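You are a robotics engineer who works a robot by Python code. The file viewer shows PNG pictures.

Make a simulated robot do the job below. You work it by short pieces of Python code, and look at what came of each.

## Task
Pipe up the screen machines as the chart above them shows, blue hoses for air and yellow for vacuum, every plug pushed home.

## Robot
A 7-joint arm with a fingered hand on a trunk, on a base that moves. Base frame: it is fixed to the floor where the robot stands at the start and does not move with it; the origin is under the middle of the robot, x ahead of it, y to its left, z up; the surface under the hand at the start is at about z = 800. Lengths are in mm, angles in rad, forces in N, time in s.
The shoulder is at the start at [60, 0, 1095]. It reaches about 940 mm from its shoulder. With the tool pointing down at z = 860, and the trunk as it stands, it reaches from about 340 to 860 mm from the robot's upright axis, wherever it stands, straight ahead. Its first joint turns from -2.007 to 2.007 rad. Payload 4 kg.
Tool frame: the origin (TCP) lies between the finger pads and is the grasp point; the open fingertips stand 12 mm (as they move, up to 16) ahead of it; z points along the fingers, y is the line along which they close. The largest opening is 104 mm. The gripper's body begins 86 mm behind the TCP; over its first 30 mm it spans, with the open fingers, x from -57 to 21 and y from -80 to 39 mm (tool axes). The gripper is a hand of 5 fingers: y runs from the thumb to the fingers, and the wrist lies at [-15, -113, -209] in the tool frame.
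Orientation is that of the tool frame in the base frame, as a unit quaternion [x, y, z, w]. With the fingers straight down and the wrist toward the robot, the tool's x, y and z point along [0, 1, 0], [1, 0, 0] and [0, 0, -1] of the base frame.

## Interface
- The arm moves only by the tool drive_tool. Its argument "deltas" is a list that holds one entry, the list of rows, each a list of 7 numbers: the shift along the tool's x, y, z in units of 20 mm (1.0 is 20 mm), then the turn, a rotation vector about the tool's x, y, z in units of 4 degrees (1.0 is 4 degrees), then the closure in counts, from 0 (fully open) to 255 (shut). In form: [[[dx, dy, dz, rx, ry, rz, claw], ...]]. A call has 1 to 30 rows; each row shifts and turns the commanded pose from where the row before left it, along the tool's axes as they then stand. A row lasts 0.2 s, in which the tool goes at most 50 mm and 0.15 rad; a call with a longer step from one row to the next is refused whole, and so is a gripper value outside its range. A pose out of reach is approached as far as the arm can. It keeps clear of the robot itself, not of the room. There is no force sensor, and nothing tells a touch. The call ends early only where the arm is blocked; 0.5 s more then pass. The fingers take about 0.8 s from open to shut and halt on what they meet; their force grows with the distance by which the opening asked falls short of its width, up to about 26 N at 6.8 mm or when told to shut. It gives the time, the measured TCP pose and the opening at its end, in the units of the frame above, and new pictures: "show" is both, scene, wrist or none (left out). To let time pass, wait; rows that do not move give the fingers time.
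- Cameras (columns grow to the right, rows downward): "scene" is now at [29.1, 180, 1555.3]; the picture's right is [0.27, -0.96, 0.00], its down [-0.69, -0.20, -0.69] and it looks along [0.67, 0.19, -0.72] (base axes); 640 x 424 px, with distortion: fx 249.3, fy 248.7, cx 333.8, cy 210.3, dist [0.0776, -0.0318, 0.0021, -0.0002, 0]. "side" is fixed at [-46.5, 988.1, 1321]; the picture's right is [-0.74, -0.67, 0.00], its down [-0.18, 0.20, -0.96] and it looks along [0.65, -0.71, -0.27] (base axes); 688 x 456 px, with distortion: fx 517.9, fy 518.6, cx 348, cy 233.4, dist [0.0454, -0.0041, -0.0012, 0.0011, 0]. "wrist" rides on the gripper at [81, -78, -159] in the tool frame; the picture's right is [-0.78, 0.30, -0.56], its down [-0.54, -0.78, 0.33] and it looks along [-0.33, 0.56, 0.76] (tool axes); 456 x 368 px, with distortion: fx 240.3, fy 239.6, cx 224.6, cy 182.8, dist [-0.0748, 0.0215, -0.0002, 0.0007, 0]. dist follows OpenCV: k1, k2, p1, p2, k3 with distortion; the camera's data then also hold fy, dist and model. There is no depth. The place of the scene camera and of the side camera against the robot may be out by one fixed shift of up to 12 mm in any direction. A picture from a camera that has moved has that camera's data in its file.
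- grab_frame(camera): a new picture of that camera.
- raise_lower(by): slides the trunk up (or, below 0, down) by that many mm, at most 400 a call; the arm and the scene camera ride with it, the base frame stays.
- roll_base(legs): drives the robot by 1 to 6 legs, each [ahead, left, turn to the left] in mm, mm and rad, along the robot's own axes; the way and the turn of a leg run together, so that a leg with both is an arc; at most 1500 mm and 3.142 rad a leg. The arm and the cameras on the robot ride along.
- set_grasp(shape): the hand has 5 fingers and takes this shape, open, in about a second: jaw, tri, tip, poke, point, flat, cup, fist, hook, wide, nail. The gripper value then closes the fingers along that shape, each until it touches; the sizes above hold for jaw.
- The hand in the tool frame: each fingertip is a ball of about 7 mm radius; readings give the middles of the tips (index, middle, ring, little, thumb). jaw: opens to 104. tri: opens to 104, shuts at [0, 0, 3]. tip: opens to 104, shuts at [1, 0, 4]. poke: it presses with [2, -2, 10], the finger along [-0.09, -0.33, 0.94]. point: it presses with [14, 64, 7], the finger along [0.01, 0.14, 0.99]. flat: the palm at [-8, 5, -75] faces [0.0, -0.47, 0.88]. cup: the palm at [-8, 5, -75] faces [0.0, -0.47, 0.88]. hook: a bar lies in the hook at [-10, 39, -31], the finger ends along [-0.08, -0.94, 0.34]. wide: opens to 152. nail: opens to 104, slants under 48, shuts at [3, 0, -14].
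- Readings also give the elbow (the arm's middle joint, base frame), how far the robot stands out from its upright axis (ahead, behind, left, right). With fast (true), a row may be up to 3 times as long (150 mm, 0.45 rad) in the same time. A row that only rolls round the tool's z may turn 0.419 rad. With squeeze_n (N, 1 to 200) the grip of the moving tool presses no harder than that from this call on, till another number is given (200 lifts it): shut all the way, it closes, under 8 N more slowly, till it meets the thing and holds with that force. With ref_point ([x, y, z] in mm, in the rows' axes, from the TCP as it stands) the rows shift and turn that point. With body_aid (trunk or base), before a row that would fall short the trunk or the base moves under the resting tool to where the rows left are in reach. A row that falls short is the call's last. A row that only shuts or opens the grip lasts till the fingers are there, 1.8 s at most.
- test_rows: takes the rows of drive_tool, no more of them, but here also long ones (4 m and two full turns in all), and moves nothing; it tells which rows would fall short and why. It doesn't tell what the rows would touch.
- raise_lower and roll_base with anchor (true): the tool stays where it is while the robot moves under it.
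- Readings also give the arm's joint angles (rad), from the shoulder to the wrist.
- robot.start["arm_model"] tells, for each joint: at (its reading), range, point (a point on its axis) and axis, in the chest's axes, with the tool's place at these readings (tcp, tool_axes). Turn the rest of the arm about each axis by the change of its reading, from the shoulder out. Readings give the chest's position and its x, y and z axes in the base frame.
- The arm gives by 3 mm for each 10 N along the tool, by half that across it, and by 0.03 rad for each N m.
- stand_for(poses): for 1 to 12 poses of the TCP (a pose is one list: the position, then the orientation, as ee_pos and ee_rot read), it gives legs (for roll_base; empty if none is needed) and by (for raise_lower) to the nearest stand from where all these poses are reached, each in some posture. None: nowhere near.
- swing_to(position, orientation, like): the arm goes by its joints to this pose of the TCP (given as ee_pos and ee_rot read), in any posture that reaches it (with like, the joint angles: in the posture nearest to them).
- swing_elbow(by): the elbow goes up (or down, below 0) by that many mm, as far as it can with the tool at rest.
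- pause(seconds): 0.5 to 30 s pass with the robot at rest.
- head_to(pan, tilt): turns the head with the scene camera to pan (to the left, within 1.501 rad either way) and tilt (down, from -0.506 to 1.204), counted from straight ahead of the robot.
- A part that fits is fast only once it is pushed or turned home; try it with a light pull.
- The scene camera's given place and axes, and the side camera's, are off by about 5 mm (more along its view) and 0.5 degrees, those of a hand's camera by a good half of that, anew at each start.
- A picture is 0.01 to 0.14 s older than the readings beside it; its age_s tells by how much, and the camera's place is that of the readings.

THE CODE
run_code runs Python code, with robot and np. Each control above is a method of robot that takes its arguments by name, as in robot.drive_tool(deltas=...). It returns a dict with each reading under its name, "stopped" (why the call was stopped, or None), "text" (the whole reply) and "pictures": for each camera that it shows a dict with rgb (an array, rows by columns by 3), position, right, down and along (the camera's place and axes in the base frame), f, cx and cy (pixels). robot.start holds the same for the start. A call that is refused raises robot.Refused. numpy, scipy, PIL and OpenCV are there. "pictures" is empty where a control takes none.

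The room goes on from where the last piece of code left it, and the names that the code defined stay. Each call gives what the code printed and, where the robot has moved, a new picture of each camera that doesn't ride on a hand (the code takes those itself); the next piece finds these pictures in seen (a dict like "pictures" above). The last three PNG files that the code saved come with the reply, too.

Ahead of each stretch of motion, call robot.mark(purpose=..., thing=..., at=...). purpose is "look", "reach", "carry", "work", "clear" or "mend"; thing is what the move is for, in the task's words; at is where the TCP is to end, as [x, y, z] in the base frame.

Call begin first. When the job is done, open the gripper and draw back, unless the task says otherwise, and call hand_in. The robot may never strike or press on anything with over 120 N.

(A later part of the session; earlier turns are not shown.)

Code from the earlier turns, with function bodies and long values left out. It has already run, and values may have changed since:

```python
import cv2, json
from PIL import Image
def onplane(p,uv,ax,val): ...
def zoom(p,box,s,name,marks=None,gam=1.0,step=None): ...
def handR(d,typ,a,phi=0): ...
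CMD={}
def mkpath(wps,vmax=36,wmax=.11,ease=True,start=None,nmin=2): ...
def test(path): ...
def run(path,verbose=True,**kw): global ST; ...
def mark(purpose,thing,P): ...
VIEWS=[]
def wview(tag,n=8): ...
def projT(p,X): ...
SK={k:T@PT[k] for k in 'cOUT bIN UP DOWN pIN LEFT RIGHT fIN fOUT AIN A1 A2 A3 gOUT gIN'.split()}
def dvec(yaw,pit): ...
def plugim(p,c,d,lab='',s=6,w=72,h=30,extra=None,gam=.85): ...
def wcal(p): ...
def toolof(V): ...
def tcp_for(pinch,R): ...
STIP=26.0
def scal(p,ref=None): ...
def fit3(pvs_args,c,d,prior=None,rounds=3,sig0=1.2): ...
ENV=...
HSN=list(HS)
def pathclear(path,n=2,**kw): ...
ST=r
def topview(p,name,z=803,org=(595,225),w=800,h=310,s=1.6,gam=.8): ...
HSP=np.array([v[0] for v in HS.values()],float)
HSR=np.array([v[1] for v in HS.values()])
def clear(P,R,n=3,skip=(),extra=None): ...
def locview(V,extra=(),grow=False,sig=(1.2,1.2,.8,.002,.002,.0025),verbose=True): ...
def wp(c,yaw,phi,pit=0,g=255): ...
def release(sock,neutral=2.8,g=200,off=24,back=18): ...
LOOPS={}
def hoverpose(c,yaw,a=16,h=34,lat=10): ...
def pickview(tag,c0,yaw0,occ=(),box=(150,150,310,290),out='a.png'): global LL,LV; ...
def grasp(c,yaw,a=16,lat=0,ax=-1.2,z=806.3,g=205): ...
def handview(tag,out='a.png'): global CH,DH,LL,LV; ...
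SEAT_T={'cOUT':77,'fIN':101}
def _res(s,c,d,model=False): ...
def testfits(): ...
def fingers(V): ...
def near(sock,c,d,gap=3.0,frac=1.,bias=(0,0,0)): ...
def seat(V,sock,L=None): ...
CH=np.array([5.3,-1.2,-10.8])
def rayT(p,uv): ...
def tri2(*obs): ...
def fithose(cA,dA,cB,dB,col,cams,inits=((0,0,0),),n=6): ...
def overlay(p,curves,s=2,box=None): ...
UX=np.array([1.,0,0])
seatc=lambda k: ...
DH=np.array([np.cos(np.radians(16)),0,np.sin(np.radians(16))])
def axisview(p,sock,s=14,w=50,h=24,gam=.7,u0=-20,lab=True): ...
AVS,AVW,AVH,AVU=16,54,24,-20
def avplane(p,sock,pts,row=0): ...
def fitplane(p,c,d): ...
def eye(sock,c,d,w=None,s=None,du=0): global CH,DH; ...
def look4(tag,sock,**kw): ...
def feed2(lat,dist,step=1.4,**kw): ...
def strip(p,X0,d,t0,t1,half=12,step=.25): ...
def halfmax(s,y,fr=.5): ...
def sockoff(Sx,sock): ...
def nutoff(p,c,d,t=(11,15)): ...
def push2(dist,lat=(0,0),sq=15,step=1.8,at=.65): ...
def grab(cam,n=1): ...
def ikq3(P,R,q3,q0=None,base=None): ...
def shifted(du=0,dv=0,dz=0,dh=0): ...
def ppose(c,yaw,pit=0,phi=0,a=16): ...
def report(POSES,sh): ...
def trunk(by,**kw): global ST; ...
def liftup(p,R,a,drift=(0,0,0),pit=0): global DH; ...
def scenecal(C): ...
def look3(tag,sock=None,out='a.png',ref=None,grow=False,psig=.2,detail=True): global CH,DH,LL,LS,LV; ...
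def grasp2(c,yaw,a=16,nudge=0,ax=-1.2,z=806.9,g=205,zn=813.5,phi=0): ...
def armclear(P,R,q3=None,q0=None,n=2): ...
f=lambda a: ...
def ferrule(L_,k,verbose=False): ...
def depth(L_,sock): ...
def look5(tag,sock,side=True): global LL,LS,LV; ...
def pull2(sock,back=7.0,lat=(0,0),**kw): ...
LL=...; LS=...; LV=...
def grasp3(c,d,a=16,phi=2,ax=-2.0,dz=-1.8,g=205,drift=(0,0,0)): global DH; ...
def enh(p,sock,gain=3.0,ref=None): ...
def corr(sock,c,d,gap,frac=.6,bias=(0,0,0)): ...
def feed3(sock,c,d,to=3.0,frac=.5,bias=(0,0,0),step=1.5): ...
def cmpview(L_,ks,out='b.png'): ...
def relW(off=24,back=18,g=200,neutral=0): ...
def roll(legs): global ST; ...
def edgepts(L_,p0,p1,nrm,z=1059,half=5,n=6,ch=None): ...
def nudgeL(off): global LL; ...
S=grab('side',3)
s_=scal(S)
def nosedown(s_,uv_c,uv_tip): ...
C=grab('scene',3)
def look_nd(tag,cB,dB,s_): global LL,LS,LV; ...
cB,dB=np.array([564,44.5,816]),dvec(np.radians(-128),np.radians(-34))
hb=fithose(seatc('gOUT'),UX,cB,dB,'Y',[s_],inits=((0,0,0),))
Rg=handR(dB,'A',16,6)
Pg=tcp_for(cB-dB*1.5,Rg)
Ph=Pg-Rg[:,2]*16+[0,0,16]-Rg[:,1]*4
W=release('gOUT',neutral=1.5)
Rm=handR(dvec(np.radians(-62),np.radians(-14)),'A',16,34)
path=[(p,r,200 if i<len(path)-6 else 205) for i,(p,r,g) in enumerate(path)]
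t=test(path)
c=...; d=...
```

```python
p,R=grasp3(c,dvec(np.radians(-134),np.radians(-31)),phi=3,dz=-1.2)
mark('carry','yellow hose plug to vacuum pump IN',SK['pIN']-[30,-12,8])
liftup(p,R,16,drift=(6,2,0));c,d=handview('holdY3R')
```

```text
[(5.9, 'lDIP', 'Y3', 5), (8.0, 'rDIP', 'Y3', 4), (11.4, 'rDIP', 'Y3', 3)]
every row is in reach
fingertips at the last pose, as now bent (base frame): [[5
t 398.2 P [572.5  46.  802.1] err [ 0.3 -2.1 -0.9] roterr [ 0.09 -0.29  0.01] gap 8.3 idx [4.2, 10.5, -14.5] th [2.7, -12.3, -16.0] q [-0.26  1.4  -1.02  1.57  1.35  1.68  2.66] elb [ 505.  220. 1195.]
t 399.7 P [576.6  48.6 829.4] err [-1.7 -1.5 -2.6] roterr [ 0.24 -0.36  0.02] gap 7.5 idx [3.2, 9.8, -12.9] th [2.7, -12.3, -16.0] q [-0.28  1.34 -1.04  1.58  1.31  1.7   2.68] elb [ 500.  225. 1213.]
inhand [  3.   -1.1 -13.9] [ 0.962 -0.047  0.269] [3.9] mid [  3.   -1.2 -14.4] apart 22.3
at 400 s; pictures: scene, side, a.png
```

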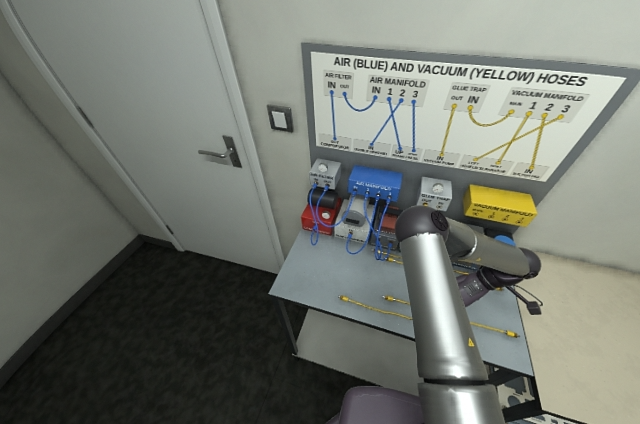

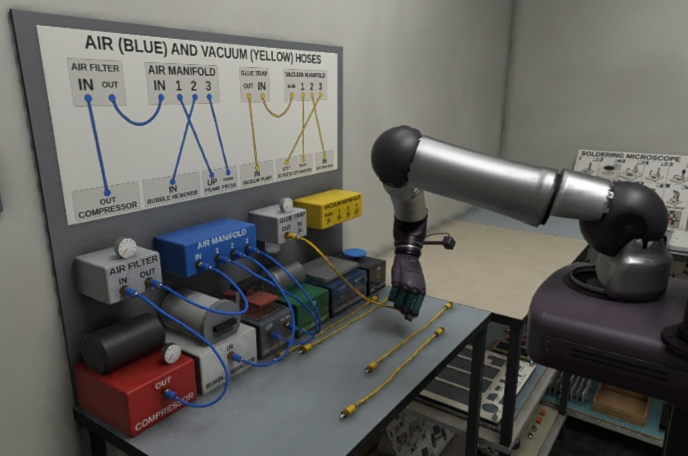

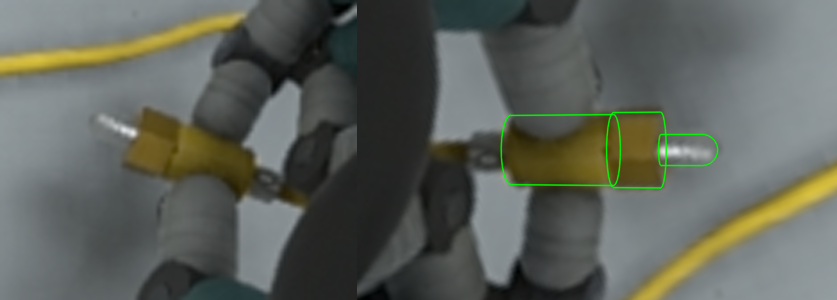

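```python
LOOPS.pop('Y3',None)
sk=SK['pIN']
W=[wp((606,50,864),-92,16,-15),wp((656,84,864),-44,42,-4),wp((686,138,854),-10,58),wp(sk-[STIP+14,0,0],0,62)]
path=mkpath(W,vmax=26,wmax=.125);print(len(path),pathclear(path,4,extra=LOOPS));t=test(path);print(t)
if t.startswith('every') and pathclear(path,1,extra=LOOPS)[0][0]>5:
    run(path,squeeze_n=12);c,d=look4('pIN_14','pIN',grow=True);depth(LL,'pIN')
```

```text
22 [(15.3, 'mPIP', 'table', 21), (16.7, 'mPIP', 'table', 20), (19.4, 'mPIP', 'table', 19), (23.5, 'mPIP', 'table', 18)]
every row is in reach
fingertips at the last pose, as now bent (base frame): [[675.0, 243.0, 839.0], [656.0, 213.0, 869.0], [639.0, 209.0, 873.0], [626.0, 206.0, 876.0], [674.0, 251.0, 861.0]]
t 404.6 P [700.6 172.8 842.6] err [-0.1 -0.2  0. ] roterr [ 0.16 -0.39 -0.24] gap 6.4 idx [3.5, 9.0, -14.7] th [2.6, -12.8, -15.6] q [-0.45  1.24 -0.91  1.64  1.65  1.19  0.66] elb [ 470.  272. 1249.]
loc pIN_14 specks 9 matched 9 shift [-0.45  0.16 -0.73] [-0.05  0.    0.03] rms px 0.16
   offset [-0.06 -0.66 -0.68]
wrist inhand [  3.8  -1.6 -16. ] [ 0.963 -0.023  0.269] tip [-13.6  -2.6   0.7] yaw,pit [-0.9 -0.9]
both inhand [  3.1  -0.8 -14.2] [ 0.975 -0.048  0.219] tip [-13.8  -2.1   0.3] yaw,pit [-2.9  1.7]
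sd [0.16 0.26 0.31 0.02 0.02] [10.7, 4.7] tips apart 21.8 mid [  3.   -1.9 -15.2]
real err [ 0.3 -0.4 -0.3]
ferrule u (seated about -29.7): {'bIN': -29.4, 'UP': -30.0, 'DOWN': -29.7}
at 405 s; pictures: scene, side, c.png, a.png
```

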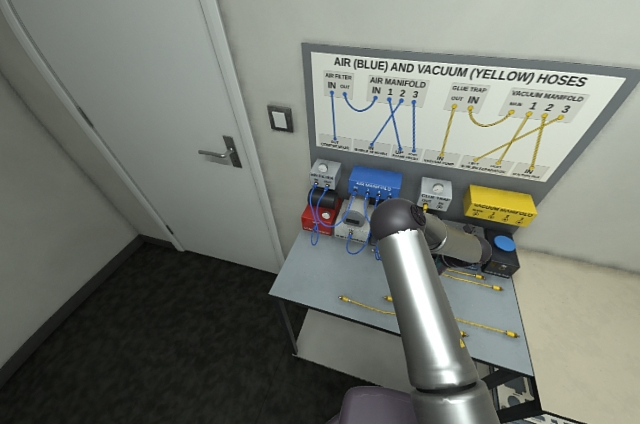

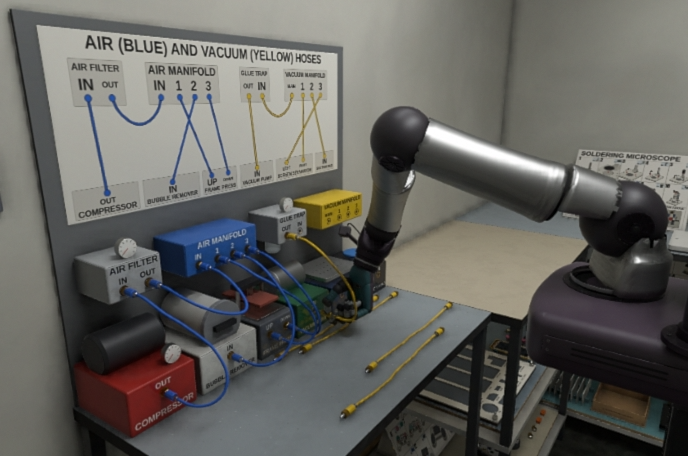

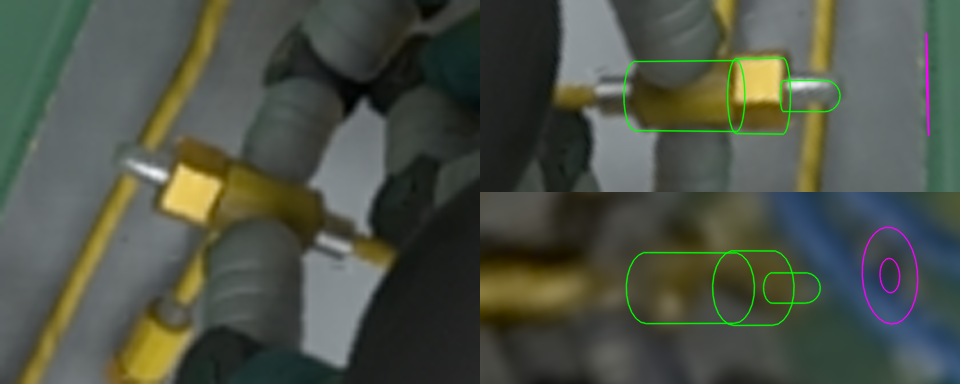

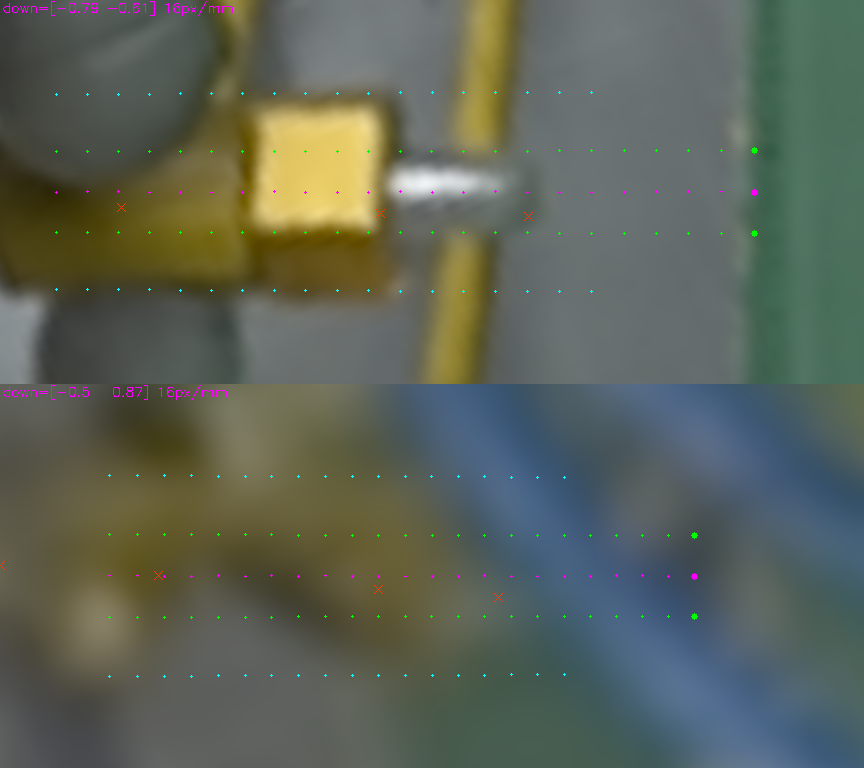

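```python
S=grab('side',16);S0=VIEWS[-3].get('S') or grab
ref=[v['S'] for v in VIEWS if v['tag']=='gOUT_p2'][0]
Image.fromarray(np.vstack([enh(S,'pIN',3.5),enh(S,'pIN',3.5,ref)])).save('a.png')
```

```text
at 405 s; pictures: a.png
```

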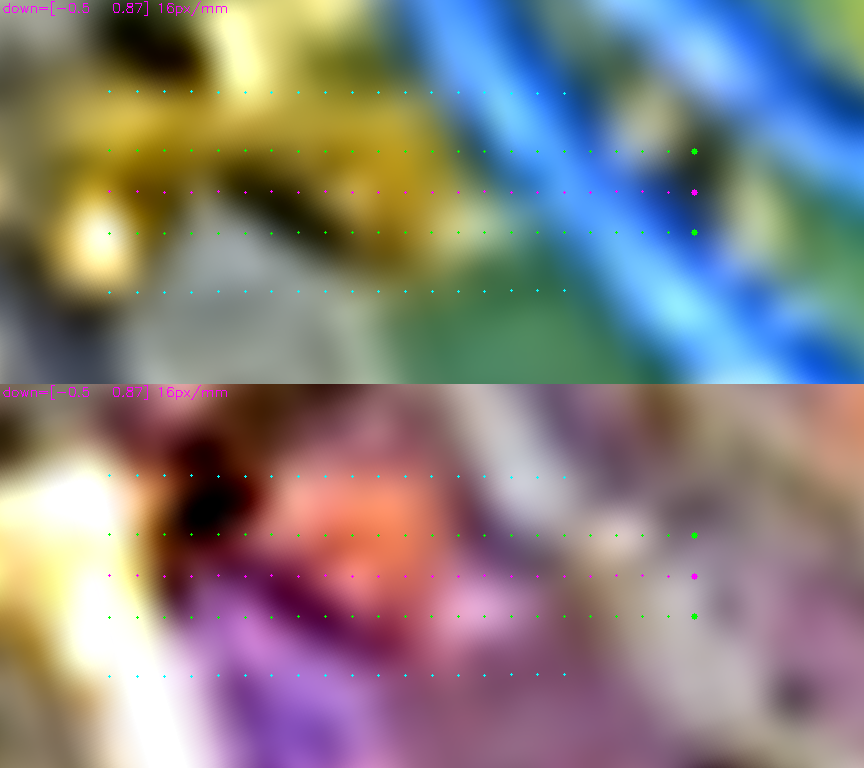

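```python
c,d=eye('pIN',c,d,w=((-60,202),(480,194)),s=((80,567),(400,573)))
CH0,DH0=CH.copy(),DH.copy()
mark('work','push the yellow plug home in vacuum pump IN',SK['pIN']-[16,-10,6])
near('pIN',c,d,gap=3.5,frac=.5,bias=(0,0,0.4));c,d=look4('pIN_3','pIN',grow=True);depth(LL,'pIN')
def byhand(sock):
    P,R=toolof(LL);c,d=P+R@CH0,R@DH0;print('tip by kept in-hand pose',np.round(c+d*STIP-SK[sock],1));return c,d
c,d=byhand('pIN')
```

```text
eye tip [-13.8  -0.1  -0.1] yaw,pit [0.2 1.1] inhand [  2.9  -1.  -13.6] [ 0.961 -0.064  0.27 ]
[(15.7, 'mPIP', 'table', 0), (16.2, 'mPIP', 'table', 1)]
t 405.7 P [710.2 172.1 841.7] err [-0.7 -1.  -1.6] roterr [ 0.42 -0.17 -0.17] gap 6.4 idx [3.5, 9.0, -14.7] th [4.4, -12.1, -14.7] q [-0.43  1.25 -0.9   1.6   1.63  1.2   0.7 ] elb [ 473.  272. 1243.]
loc pIN_3 specks 13 matched 12 shift [-0.12  0.23 -0.28] [ 0.01 -0.    0.05] rms px 0.16
   offset [-1.07 -0.01 -0.48]
wrist inhand [  4.   -1.3 -15.7] [0.962 0.032 0.27 ] tip [-3.5 -3.  -1.3] yaw,pit [-2.3 -4.4]
both inhand [  2.3   0.4 -12.3] [0.943 0.059 0.328] tip [-4.4  0.7 -5.8] yaw,pit [ 0.1 -7.4]
sd [0.11 0.24 0.28 0.02 0.02] [8.5, 5.5] tips apart 21.1 mid [  4.   -1.5 -14.7]
real err [-0.1 -0.3 -1. ]
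ferrule u (seated about -29.7): {'bIN': -29.95, 'UP': -29.95, 'DOWN': -29.85}
tip by kept in-hand pose [-3.9  0.1 -0.4]
at 406 s; pictures: scene, side, c.png, a.png
```

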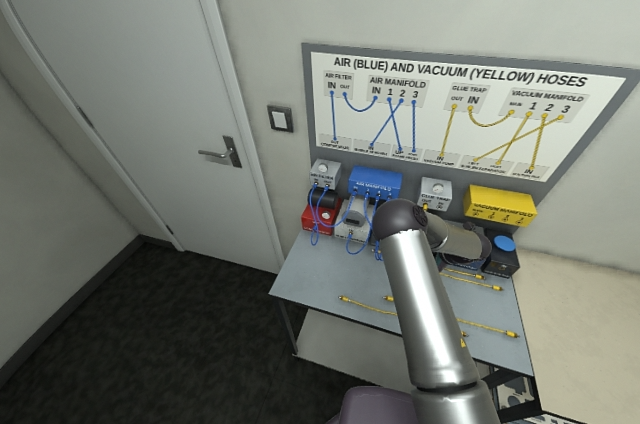

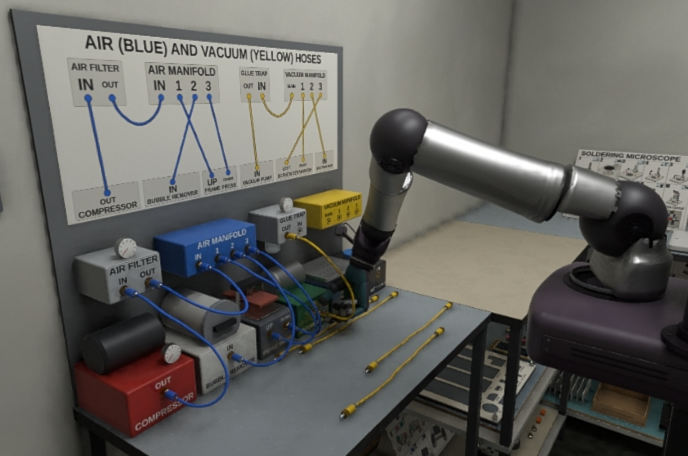

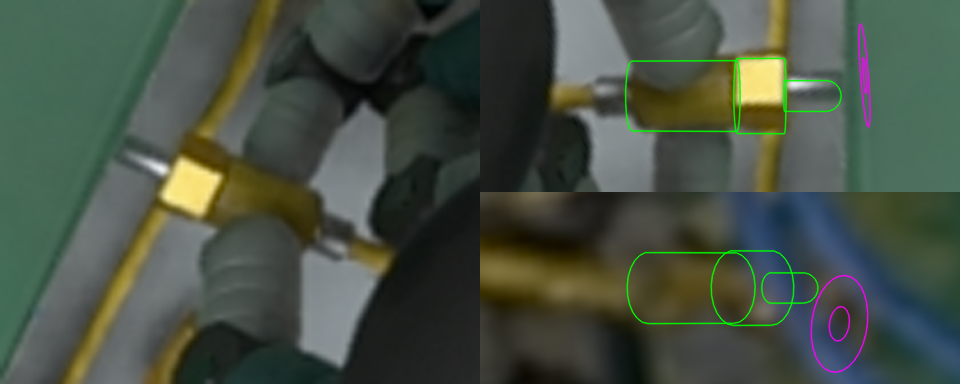

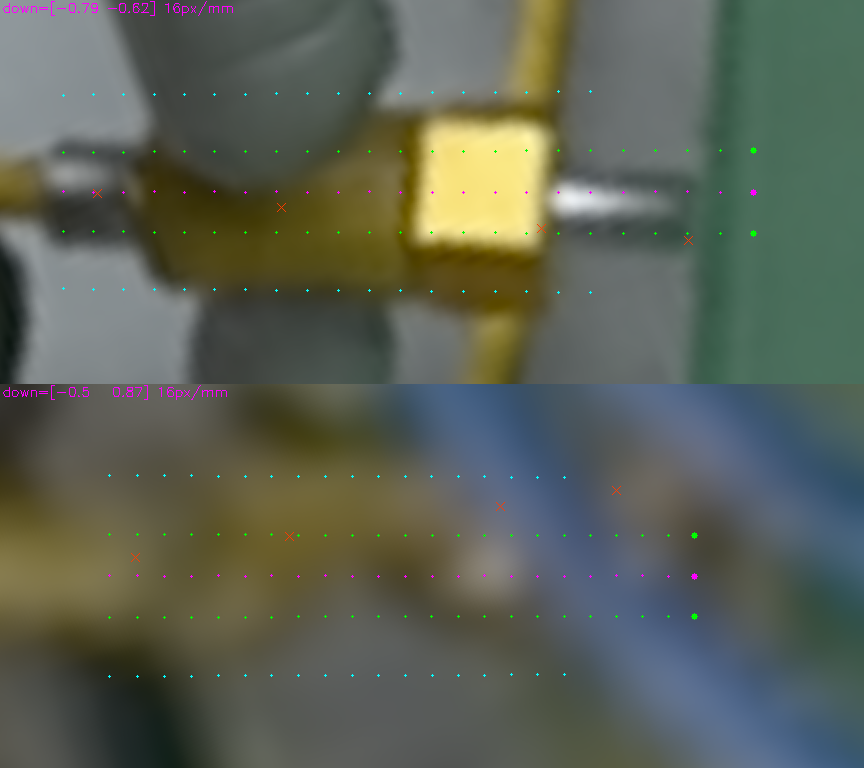

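```python
S2=grab('side',16)
def enh2(p,sock,gain,ref=None,u0=AVU):
    q=dict(scal(p));a=p['rgbf'] if ref is None else 100+(p['rgbf']-ref['rgbf'])*1.0
    g=cv2.GaussianBlur(a,(0,0),1.0);a=a+1.2*(a-g)
    uv=projT(q,SK[sock]-[22,0,0])[0].astype(int);m=a[uv[1]-8:uv[1]+8,uv[0]-10:uv[0]+10].mean()
    q['rgbf']=np.clip((a-m)*gain+115,0,255);q['rgb']=q['rgbf'].astype(np.uint8)
    return axisview(q,sock,s=AVS,w=AVW,h=20,gam=1,u0=u0)
Image.fromarray(np.vstack([enh2(S,'pIN',3,u0=AVU-9.9),enh2(S2,'pIN',3),enh2(S2,'pIN',3,ref)])).save('a.png')
Va,Vb=VIEWS[-2],VIEWS[-1]
f=lambda V_:cv2.resize((255*(np.clip(V_['rgbf'][200:250,192:265],0,255)/255)**.65).astype(np.uint8),None,fx=9,fy=9,interpolation=cv2.INTER_CUBIC)
Image.fromarray(np.vstack([f(Va),f(Vb)])).save('b.png')
```

```text
at 406 s; pictures: a.png, b.png
```

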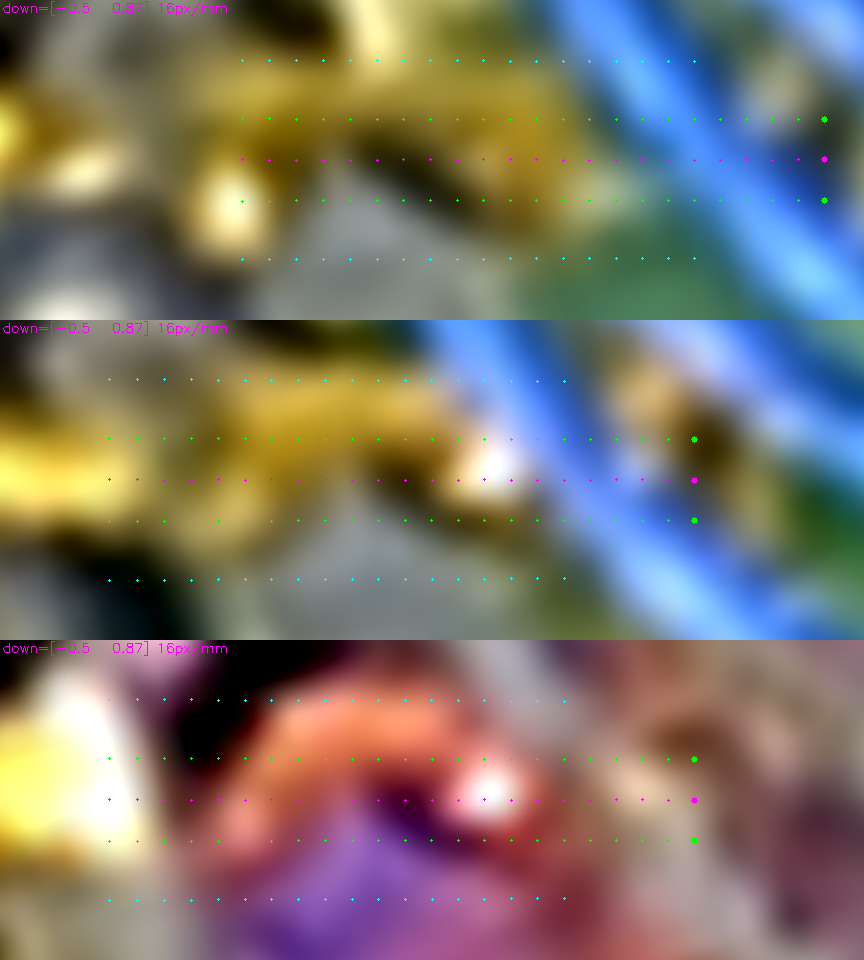

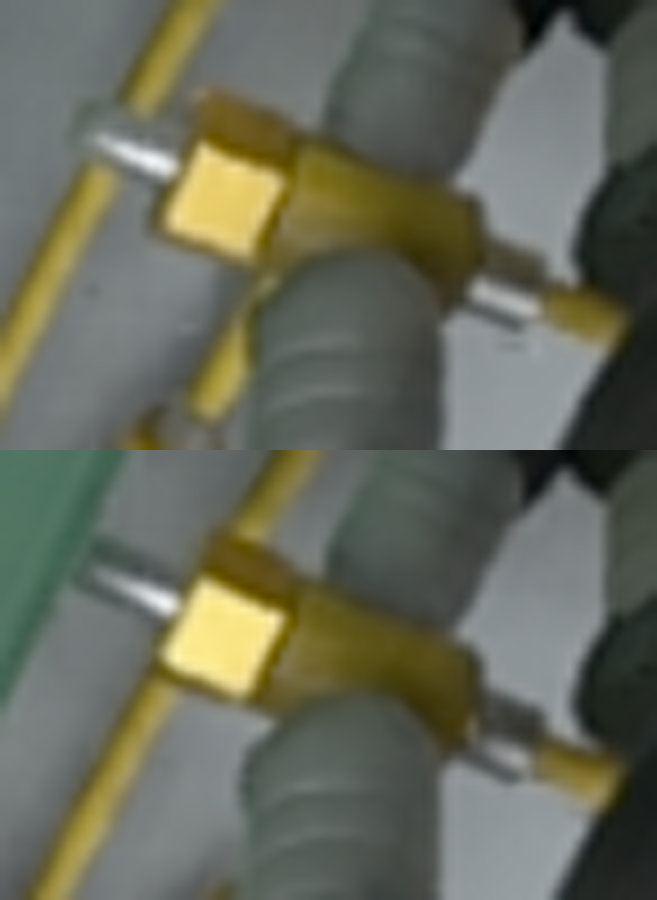

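```python
c,d=eye('pIN',c,d,w=((90,193),(620,212)),s=((135,572),(490,560)))
feed3('pIN',c,d,to=2.6,frac=0,bias=(0,0,.2));look5('pIN_f','pIN')
```

```text
eye tip [-3.9 -0.4 -1.7] yaw,pit [-0.7 -2.3] inhand [  3.   -0.9 -13.6] [ 0.961 -0.014  0.277]
shift [0.6 0.4 1.9]
t 407.1 P [717.2 173.7 845.4] err [-1.2  0.1  0.2] roterr [ 0.49 -0.13 -0.28] gap 5.8 idx [4.7, 8.8, -13.0] th [3.4, -10.5, -15.6] q [-0.43  1.25 -0.9   1.57  1.62  1.2   0.72] elb [ 472.  267. 1247.]
loc pIN_f specks 10 matched 10 shift [ 0.12 -0.04  0.19] [-0.02 -0.   -0.01] rms px 0.13
   offset [-0.37 -0.41  0.04]
real err [-2.  -0.5 -1.2] tip by in-hand [ 1.7 -0.3 -0. ]
seat -7.32 inhand [  3.9   2.5 -15.4]
ferrule u (seated about -29.7): {'bIN': -29.8, 'UP': -30.0, 'DOWN': -29.8}
at 407 s; pictures: scene, side, a.png
```

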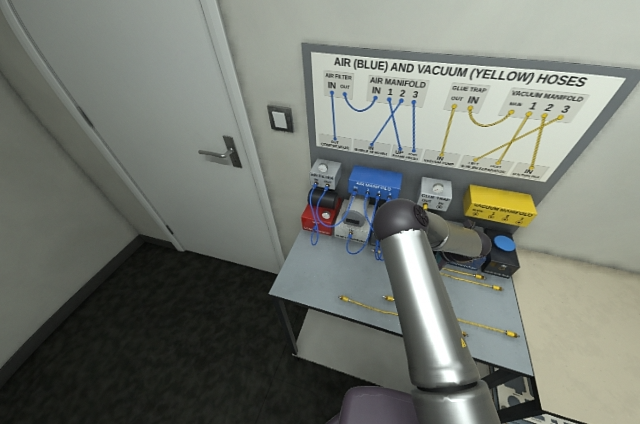

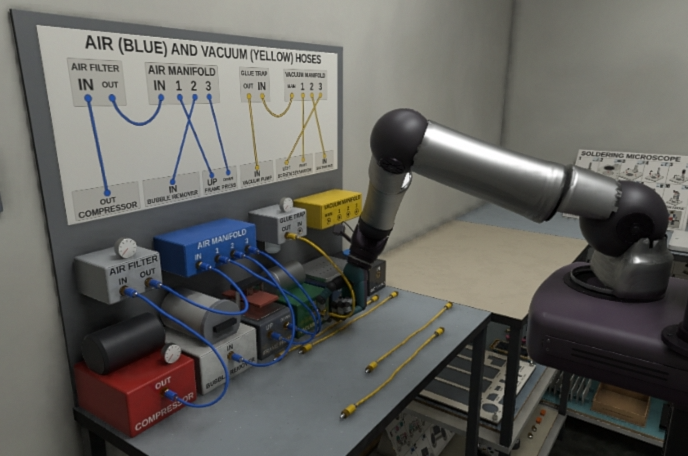

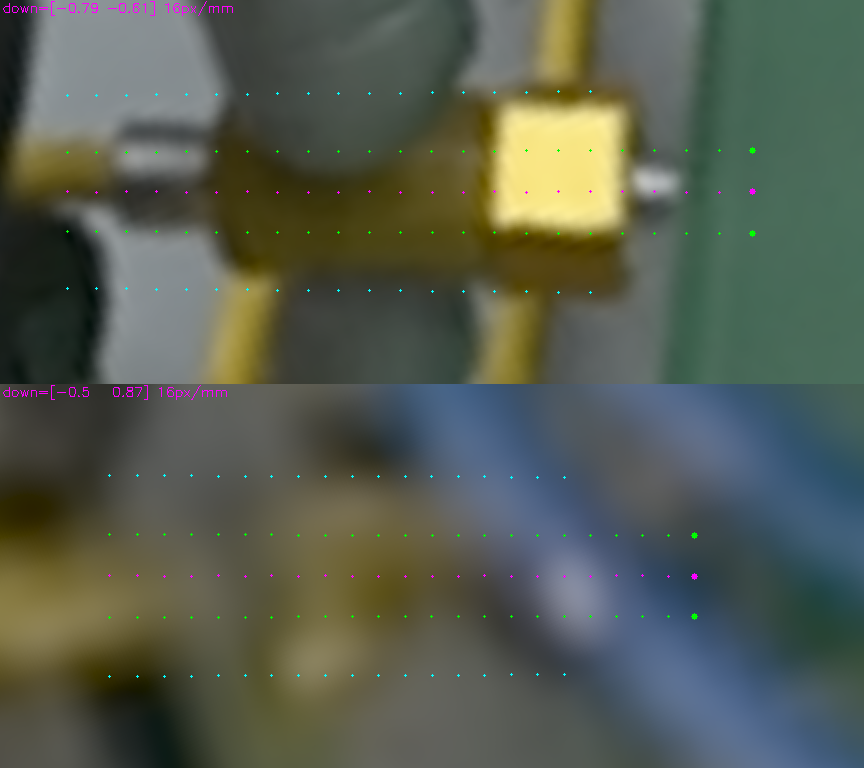

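```python
push2(14.5,(1.0,-.2),sq=15,at=.6);look5('pIN_p','pIN');cmpview(LL,['pIN','DOWN'])
```

```text
t 409.2 P [726.  173.2 844.2] err [-6.9 -1.4 -0.8] roterr [ 0.37  0.1  -0.16] gap 5.8 idx [5.3, 8.5, -13.7] th [1.2, -11.2, -16.0] q [-0.41  1.26 -0.9   1.52  1.6   1.2   0.75] elb [ 473.  264. 1240.]
loc pIN_p specks 11 matched 11 shift [-0.5   0.13 -0.67] [ 0.08 -0.04  0.01] rms px 0.16
   offset [ 0.39 -1.6  -0.66]
real err [-6.8 -1.4 -2.2] tip by in-hand [11.4 -0.2 -1.4]
seat -2.4 inhand [ -1.7  -1.8 -14.1]
ferrule u (seated about -29.7): {'pIN': -30.4, 'UP': -30.15, 'DOWN': -29.75}
at 409 s; pictures: scene, side, a.png, b.png
```

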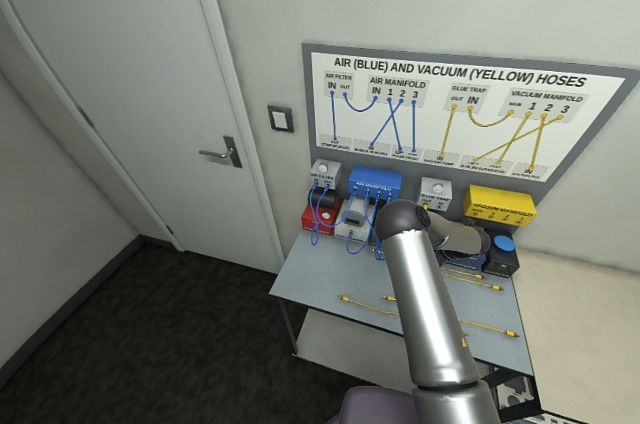

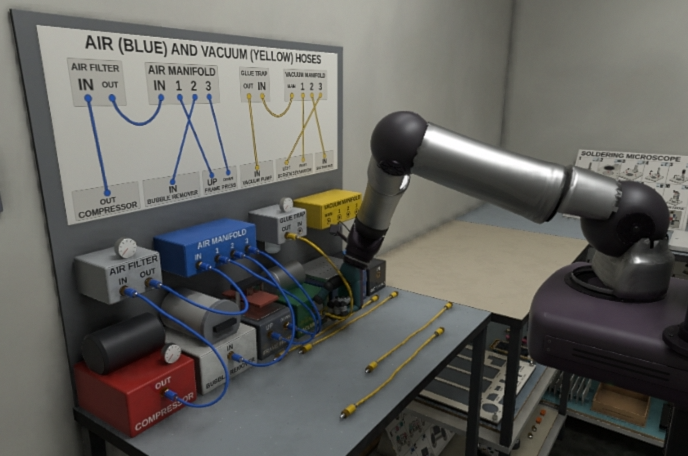

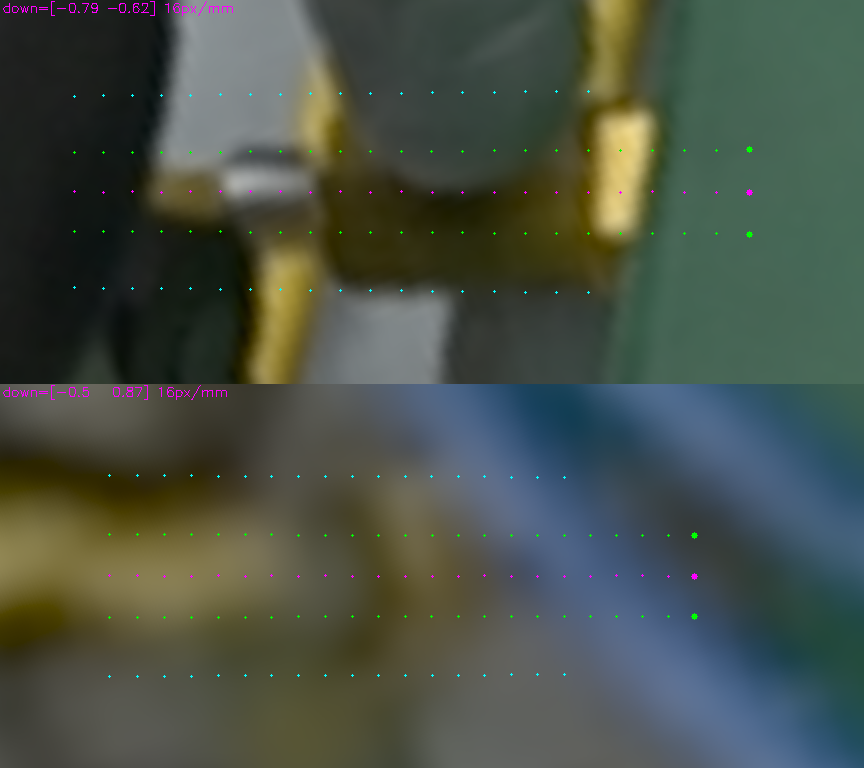

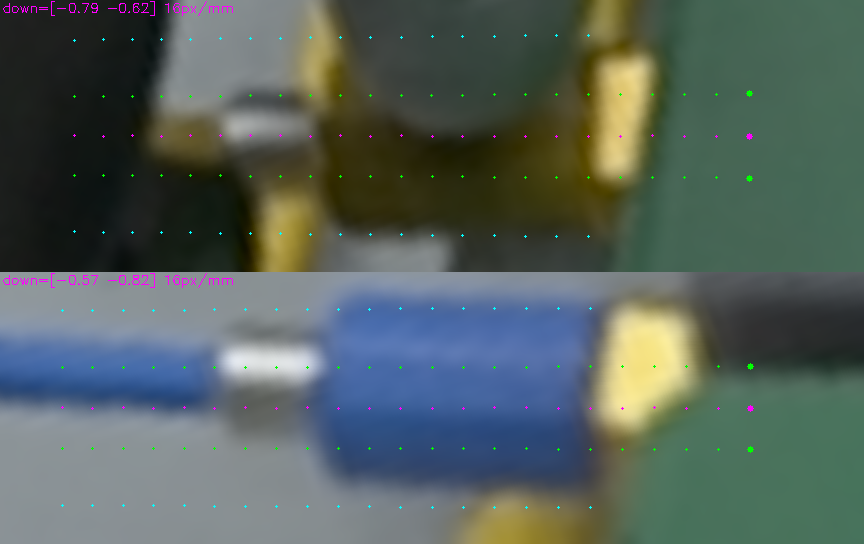

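```python
import inspect
mark('work','yellow hose plug at vacuum pump IN: light pull check',CMD['P']-[10,0,0])
pull2('pIN',10,(0,.5))
```

```text
t 410.1 P [724.8 173.3 843.9] err [ 1.9 -1.3 -1.6] roterr [ 0.34 -0.09 -0.28] gap 5.8 idx [3.7, 9.1, -12.6] th [3.1, -11.0, -15.7] q [-0.42  1.25 -0.9   1.55  1.61  1.19  0.74] elb [ 472.  264. 1242.]
seat pulled -2.59 tool moved [-1.79  0.14  0.96] real err [ 1.4 -1.3 -1.7]
ferrule u (seated about -29.7): {'pIN': -30.2, 'bIN': -29.6, 'UP': -29.95, 'DOWN': -29.5}
at 410 s; pictures: scene, side, a.png
```

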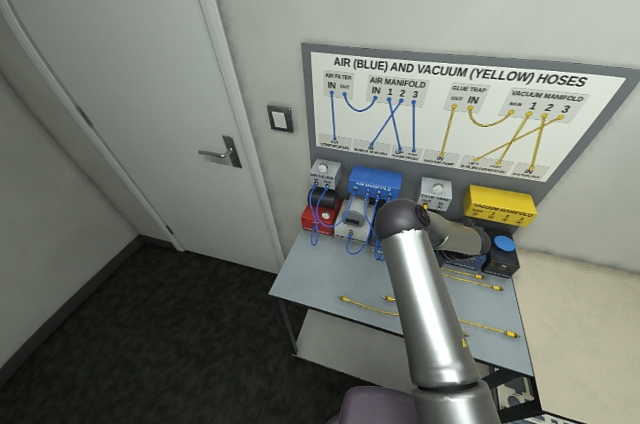

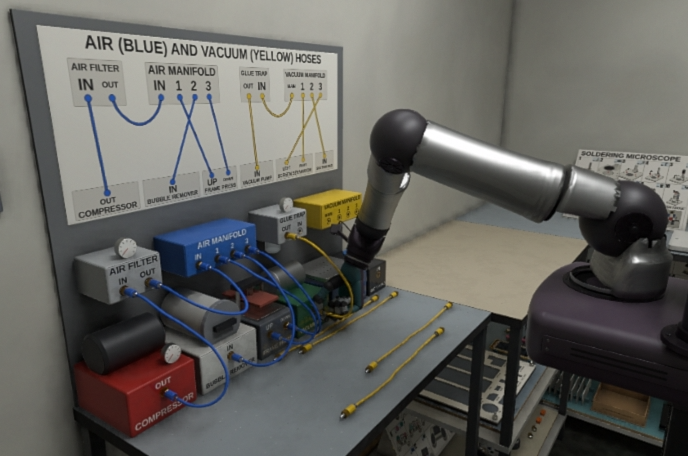

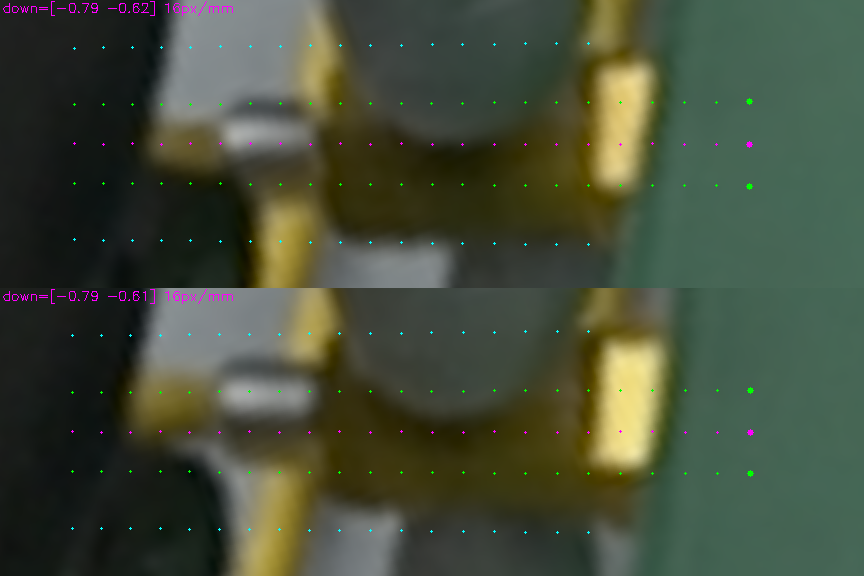

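```python
SEAT_T['pIN']=ST['time']
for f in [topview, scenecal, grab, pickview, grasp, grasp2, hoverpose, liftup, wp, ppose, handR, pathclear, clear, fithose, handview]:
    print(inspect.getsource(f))
print(type(LOOPS), len(LOOPS), np.shape(LOOPS[0]) if len(LOOPS) else None)
```

```text
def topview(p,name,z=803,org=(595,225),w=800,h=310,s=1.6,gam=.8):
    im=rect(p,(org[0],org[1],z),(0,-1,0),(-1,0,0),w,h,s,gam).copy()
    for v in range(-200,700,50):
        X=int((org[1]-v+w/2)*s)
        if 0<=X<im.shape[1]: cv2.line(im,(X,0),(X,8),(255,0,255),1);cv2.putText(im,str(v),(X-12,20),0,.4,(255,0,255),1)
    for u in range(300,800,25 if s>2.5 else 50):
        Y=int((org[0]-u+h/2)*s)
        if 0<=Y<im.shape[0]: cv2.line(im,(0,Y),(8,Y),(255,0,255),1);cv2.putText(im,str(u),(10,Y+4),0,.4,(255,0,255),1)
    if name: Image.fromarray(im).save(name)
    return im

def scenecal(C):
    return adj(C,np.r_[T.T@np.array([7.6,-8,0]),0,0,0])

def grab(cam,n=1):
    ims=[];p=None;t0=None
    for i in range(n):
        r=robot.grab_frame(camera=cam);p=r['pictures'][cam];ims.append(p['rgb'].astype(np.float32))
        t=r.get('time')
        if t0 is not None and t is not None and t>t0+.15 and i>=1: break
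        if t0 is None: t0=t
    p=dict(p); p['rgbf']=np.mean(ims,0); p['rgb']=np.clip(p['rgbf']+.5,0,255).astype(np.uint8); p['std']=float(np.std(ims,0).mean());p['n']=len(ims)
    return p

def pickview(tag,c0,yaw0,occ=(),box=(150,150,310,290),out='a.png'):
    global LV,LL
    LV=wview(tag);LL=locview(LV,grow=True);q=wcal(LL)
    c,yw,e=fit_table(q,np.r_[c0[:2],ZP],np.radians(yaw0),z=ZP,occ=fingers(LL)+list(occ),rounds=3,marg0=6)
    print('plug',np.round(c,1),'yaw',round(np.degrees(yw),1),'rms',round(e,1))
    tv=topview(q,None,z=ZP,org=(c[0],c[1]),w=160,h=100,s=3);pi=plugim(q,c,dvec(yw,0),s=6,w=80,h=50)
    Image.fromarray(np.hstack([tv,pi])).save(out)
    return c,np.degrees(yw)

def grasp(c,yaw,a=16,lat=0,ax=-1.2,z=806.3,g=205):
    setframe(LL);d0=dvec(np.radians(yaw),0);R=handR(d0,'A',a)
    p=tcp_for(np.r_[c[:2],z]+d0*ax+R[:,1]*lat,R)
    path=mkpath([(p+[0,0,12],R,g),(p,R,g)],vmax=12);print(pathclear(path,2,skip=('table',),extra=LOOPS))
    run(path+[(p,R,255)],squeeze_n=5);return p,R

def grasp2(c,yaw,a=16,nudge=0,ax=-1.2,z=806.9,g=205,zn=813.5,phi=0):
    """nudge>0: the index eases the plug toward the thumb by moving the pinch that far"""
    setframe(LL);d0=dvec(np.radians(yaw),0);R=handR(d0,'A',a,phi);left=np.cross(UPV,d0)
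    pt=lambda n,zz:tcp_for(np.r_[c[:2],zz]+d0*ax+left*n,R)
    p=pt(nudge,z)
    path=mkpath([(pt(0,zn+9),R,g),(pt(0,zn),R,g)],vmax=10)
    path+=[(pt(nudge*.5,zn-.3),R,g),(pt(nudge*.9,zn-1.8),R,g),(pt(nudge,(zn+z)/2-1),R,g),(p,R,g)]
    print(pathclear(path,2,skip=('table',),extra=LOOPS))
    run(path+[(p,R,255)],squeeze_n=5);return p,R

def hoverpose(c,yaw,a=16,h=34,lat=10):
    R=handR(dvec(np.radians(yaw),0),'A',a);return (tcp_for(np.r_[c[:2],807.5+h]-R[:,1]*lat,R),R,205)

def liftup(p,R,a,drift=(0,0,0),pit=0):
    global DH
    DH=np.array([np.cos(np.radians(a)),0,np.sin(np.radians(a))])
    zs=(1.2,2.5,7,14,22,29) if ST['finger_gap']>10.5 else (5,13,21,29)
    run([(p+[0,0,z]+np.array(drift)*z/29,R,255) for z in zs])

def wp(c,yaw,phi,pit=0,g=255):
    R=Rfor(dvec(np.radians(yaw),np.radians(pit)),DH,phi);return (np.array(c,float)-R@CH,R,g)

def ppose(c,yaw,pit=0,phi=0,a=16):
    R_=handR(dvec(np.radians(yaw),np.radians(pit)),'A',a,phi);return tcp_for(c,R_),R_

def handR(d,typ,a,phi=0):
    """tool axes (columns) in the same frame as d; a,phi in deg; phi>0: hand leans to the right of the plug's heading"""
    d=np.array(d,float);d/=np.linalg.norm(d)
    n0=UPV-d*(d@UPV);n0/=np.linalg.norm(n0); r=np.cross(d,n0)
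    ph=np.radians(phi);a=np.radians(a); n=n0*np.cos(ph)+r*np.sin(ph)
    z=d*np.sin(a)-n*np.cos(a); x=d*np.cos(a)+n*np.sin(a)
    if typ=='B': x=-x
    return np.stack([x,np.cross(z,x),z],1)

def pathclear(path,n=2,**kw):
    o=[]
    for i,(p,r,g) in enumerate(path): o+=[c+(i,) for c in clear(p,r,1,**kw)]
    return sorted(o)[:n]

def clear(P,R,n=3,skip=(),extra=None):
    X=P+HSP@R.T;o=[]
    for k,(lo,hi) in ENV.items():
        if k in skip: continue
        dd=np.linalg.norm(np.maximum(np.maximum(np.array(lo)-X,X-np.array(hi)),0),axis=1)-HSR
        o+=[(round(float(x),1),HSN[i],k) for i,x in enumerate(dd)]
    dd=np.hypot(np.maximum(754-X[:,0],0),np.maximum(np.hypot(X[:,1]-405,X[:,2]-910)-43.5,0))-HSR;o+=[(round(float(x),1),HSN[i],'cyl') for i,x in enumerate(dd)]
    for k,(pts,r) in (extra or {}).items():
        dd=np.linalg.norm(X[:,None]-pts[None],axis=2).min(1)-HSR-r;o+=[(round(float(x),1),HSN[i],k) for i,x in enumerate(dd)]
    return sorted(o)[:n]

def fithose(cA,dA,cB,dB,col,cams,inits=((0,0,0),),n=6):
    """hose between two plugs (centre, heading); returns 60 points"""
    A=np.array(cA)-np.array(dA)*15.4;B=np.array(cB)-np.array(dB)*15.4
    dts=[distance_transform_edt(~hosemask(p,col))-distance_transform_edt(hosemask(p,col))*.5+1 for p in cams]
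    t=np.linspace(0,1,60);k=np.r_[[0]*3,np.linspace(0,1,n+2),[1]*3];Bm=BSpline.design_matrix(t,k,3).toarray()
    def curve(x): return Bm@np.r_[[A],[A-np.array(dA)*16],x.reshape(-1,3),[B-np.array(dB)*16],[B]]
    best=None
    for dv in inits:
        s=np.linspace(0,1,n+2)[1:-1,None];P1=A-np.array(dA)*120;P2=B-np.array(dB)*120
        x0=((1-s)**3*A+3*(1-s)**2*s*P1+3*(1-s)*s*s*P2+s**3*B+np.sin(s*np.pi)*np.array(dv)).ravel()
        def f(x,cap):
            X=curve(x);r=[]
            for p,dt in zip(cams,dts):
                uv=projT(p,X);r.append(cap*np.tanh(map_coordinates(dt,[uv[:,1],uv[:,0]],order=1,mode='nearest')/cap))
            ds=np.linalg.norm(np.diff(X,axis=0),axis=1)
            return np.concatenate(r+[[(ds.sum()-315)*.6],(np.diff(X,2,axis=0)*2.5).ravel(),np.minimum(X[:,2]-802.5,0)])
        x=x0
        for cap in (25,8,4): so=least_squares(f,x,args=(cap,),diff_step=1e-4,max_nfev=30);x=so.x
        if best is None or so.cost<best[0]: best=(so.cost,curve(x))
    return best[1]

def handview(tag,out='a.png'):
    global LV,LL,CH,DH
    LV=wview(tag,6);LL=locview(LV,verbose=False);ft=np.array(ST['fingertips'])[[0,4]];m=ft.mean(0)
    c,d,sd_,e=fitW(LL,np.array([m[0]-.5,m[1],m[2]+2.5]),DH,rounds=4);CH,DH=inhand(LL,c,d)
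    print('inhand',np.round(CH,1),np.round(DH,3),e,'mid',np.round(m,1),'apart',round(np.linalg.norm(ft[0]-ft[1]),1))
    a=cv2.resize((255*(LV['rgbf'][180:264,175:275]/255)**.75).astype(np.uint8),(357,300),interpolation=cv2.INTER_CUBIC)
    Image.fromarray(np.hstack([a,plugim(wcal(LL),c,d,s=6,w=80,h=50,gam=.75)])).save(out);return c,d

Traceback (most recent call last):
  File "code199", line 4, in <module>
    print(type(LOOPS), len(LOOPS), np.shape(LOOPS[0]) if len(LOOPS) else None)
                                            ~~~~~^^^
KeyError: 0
at 410 s; pictures: none, as the robot has not moved
```

```python
print({k:(v[0].shape,v[1]) for k,v in LOOPS.items()});print(ENV)
C=grab('scene',4);S=grab('side',4)
a=topview(scenecal(C),None,z=805,org=(600,110),w=620,h=310,s=1.6)
b=topview(scal(S),None,z=805,org=(600,110),w=620,h=310,s=1.6)
Image.fromarray(np.vstack([a,b])).save('a.png')
Image.fromarray(cv2.resize(LV['rgb'],None,fx=2,fy=2,interpolation=cv2.INTER_CUBIC)).save('b.png')
print(HSN, np.round(HSP,0), HSR)
```

```text
{'c-f': ((60, 3), 2.5), 'f-A': ((60, 3), 2.5), 'U-A1': ((60, 3), 2.5), 'b-A2': ((60, 3), 2.5), 'U-A1b': ((7, 3), 2.5), 'D-A3': ((60, 3), 2.5)}
{'table': ((450, -165, 770), (890, 615, 799.5)), 'low': ((740, -152, 800), (885, 611, 882)), 'tank': ((790, 490, 880), (875, 605, 955)), 'gaugeC': ((752, 497, 880), (772, 533, 915)), 'handle': ((742, 380, 903), (754, 430, 915)), 'press': ((765, 228, 880), (870, 328, 945)), 'motor': ((780, 110, 880), (870, 212, 945)), 'plate': ((744, -150, 880), (880, 95, 905)), 'filter': ((800, 492, 999), (890, 586, 1059)), 'AM': ((800, 266, 999), (890, 441, 1059)), 'trap': ((800, 107, 999), (890, 199, 1059)), 'VM': ((800, -126, 999), (890, 49, 1059)), 'g1': ((806, 520, 1059), (826, 556, 1094)), 'g2': ((806, 134, 1059), (826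, 170, 1094)), 'panel': ((888, -180, 800), (900, 630, 1420))}
['thTip', 'thMid', 'thIP', 'thMCP', 'thMeta', 'thCMC', 'iTip', 'iDIP', 'iPIP', 'iMCP', 'mPIP', 'mDIP', 'rPIP', 'rDIP', 'lPIP', 'lDIP', 'palmE', 'palmE2', 'palm', 'flange', 'neck', 'wrist', 'cam', 'brk'] [[   3.  -14.  -14.]
 [   3.  -27.  -17.]
 [   4.  -39.  -20.]
 [   5.  -42.  -55.]
 [   7.  -33.  -78.]
 [   8.  -24.  -98.]
 [   4.    6.  -12.]
 [   6.   24.  -19.]
 [   9.   38.  -40.]
 [  12.   29.  -79.]
 [ -10.   38.  -35.]
 [ -10.   10.  -29.]
 [ -28.   36.  -38.]
 [ -27.    8.  -35.]
 [ -45.   30.  -48.]
 [ -40.    8.  -45.]
 [ -46.   10.  -90.]
 [ -44.  -25. -110.]
 [ -12.   -5. -102.]
 [ -15.  -55. -132.]
 [ -15.  -85. -172.]
 [ -15. -113. -209.]
 [  87.  -85. -167.]
 [  55.  -78. -162.]] [ 7.5  8.  10.  11.  16.  14.   7.   8.   9.  11.   9.   8.   9.   8.   8.5  8.  12.  14.  24.  33.  32.  41.  19.  12. ]
at 410 s; pictures: a.png, b.png
```

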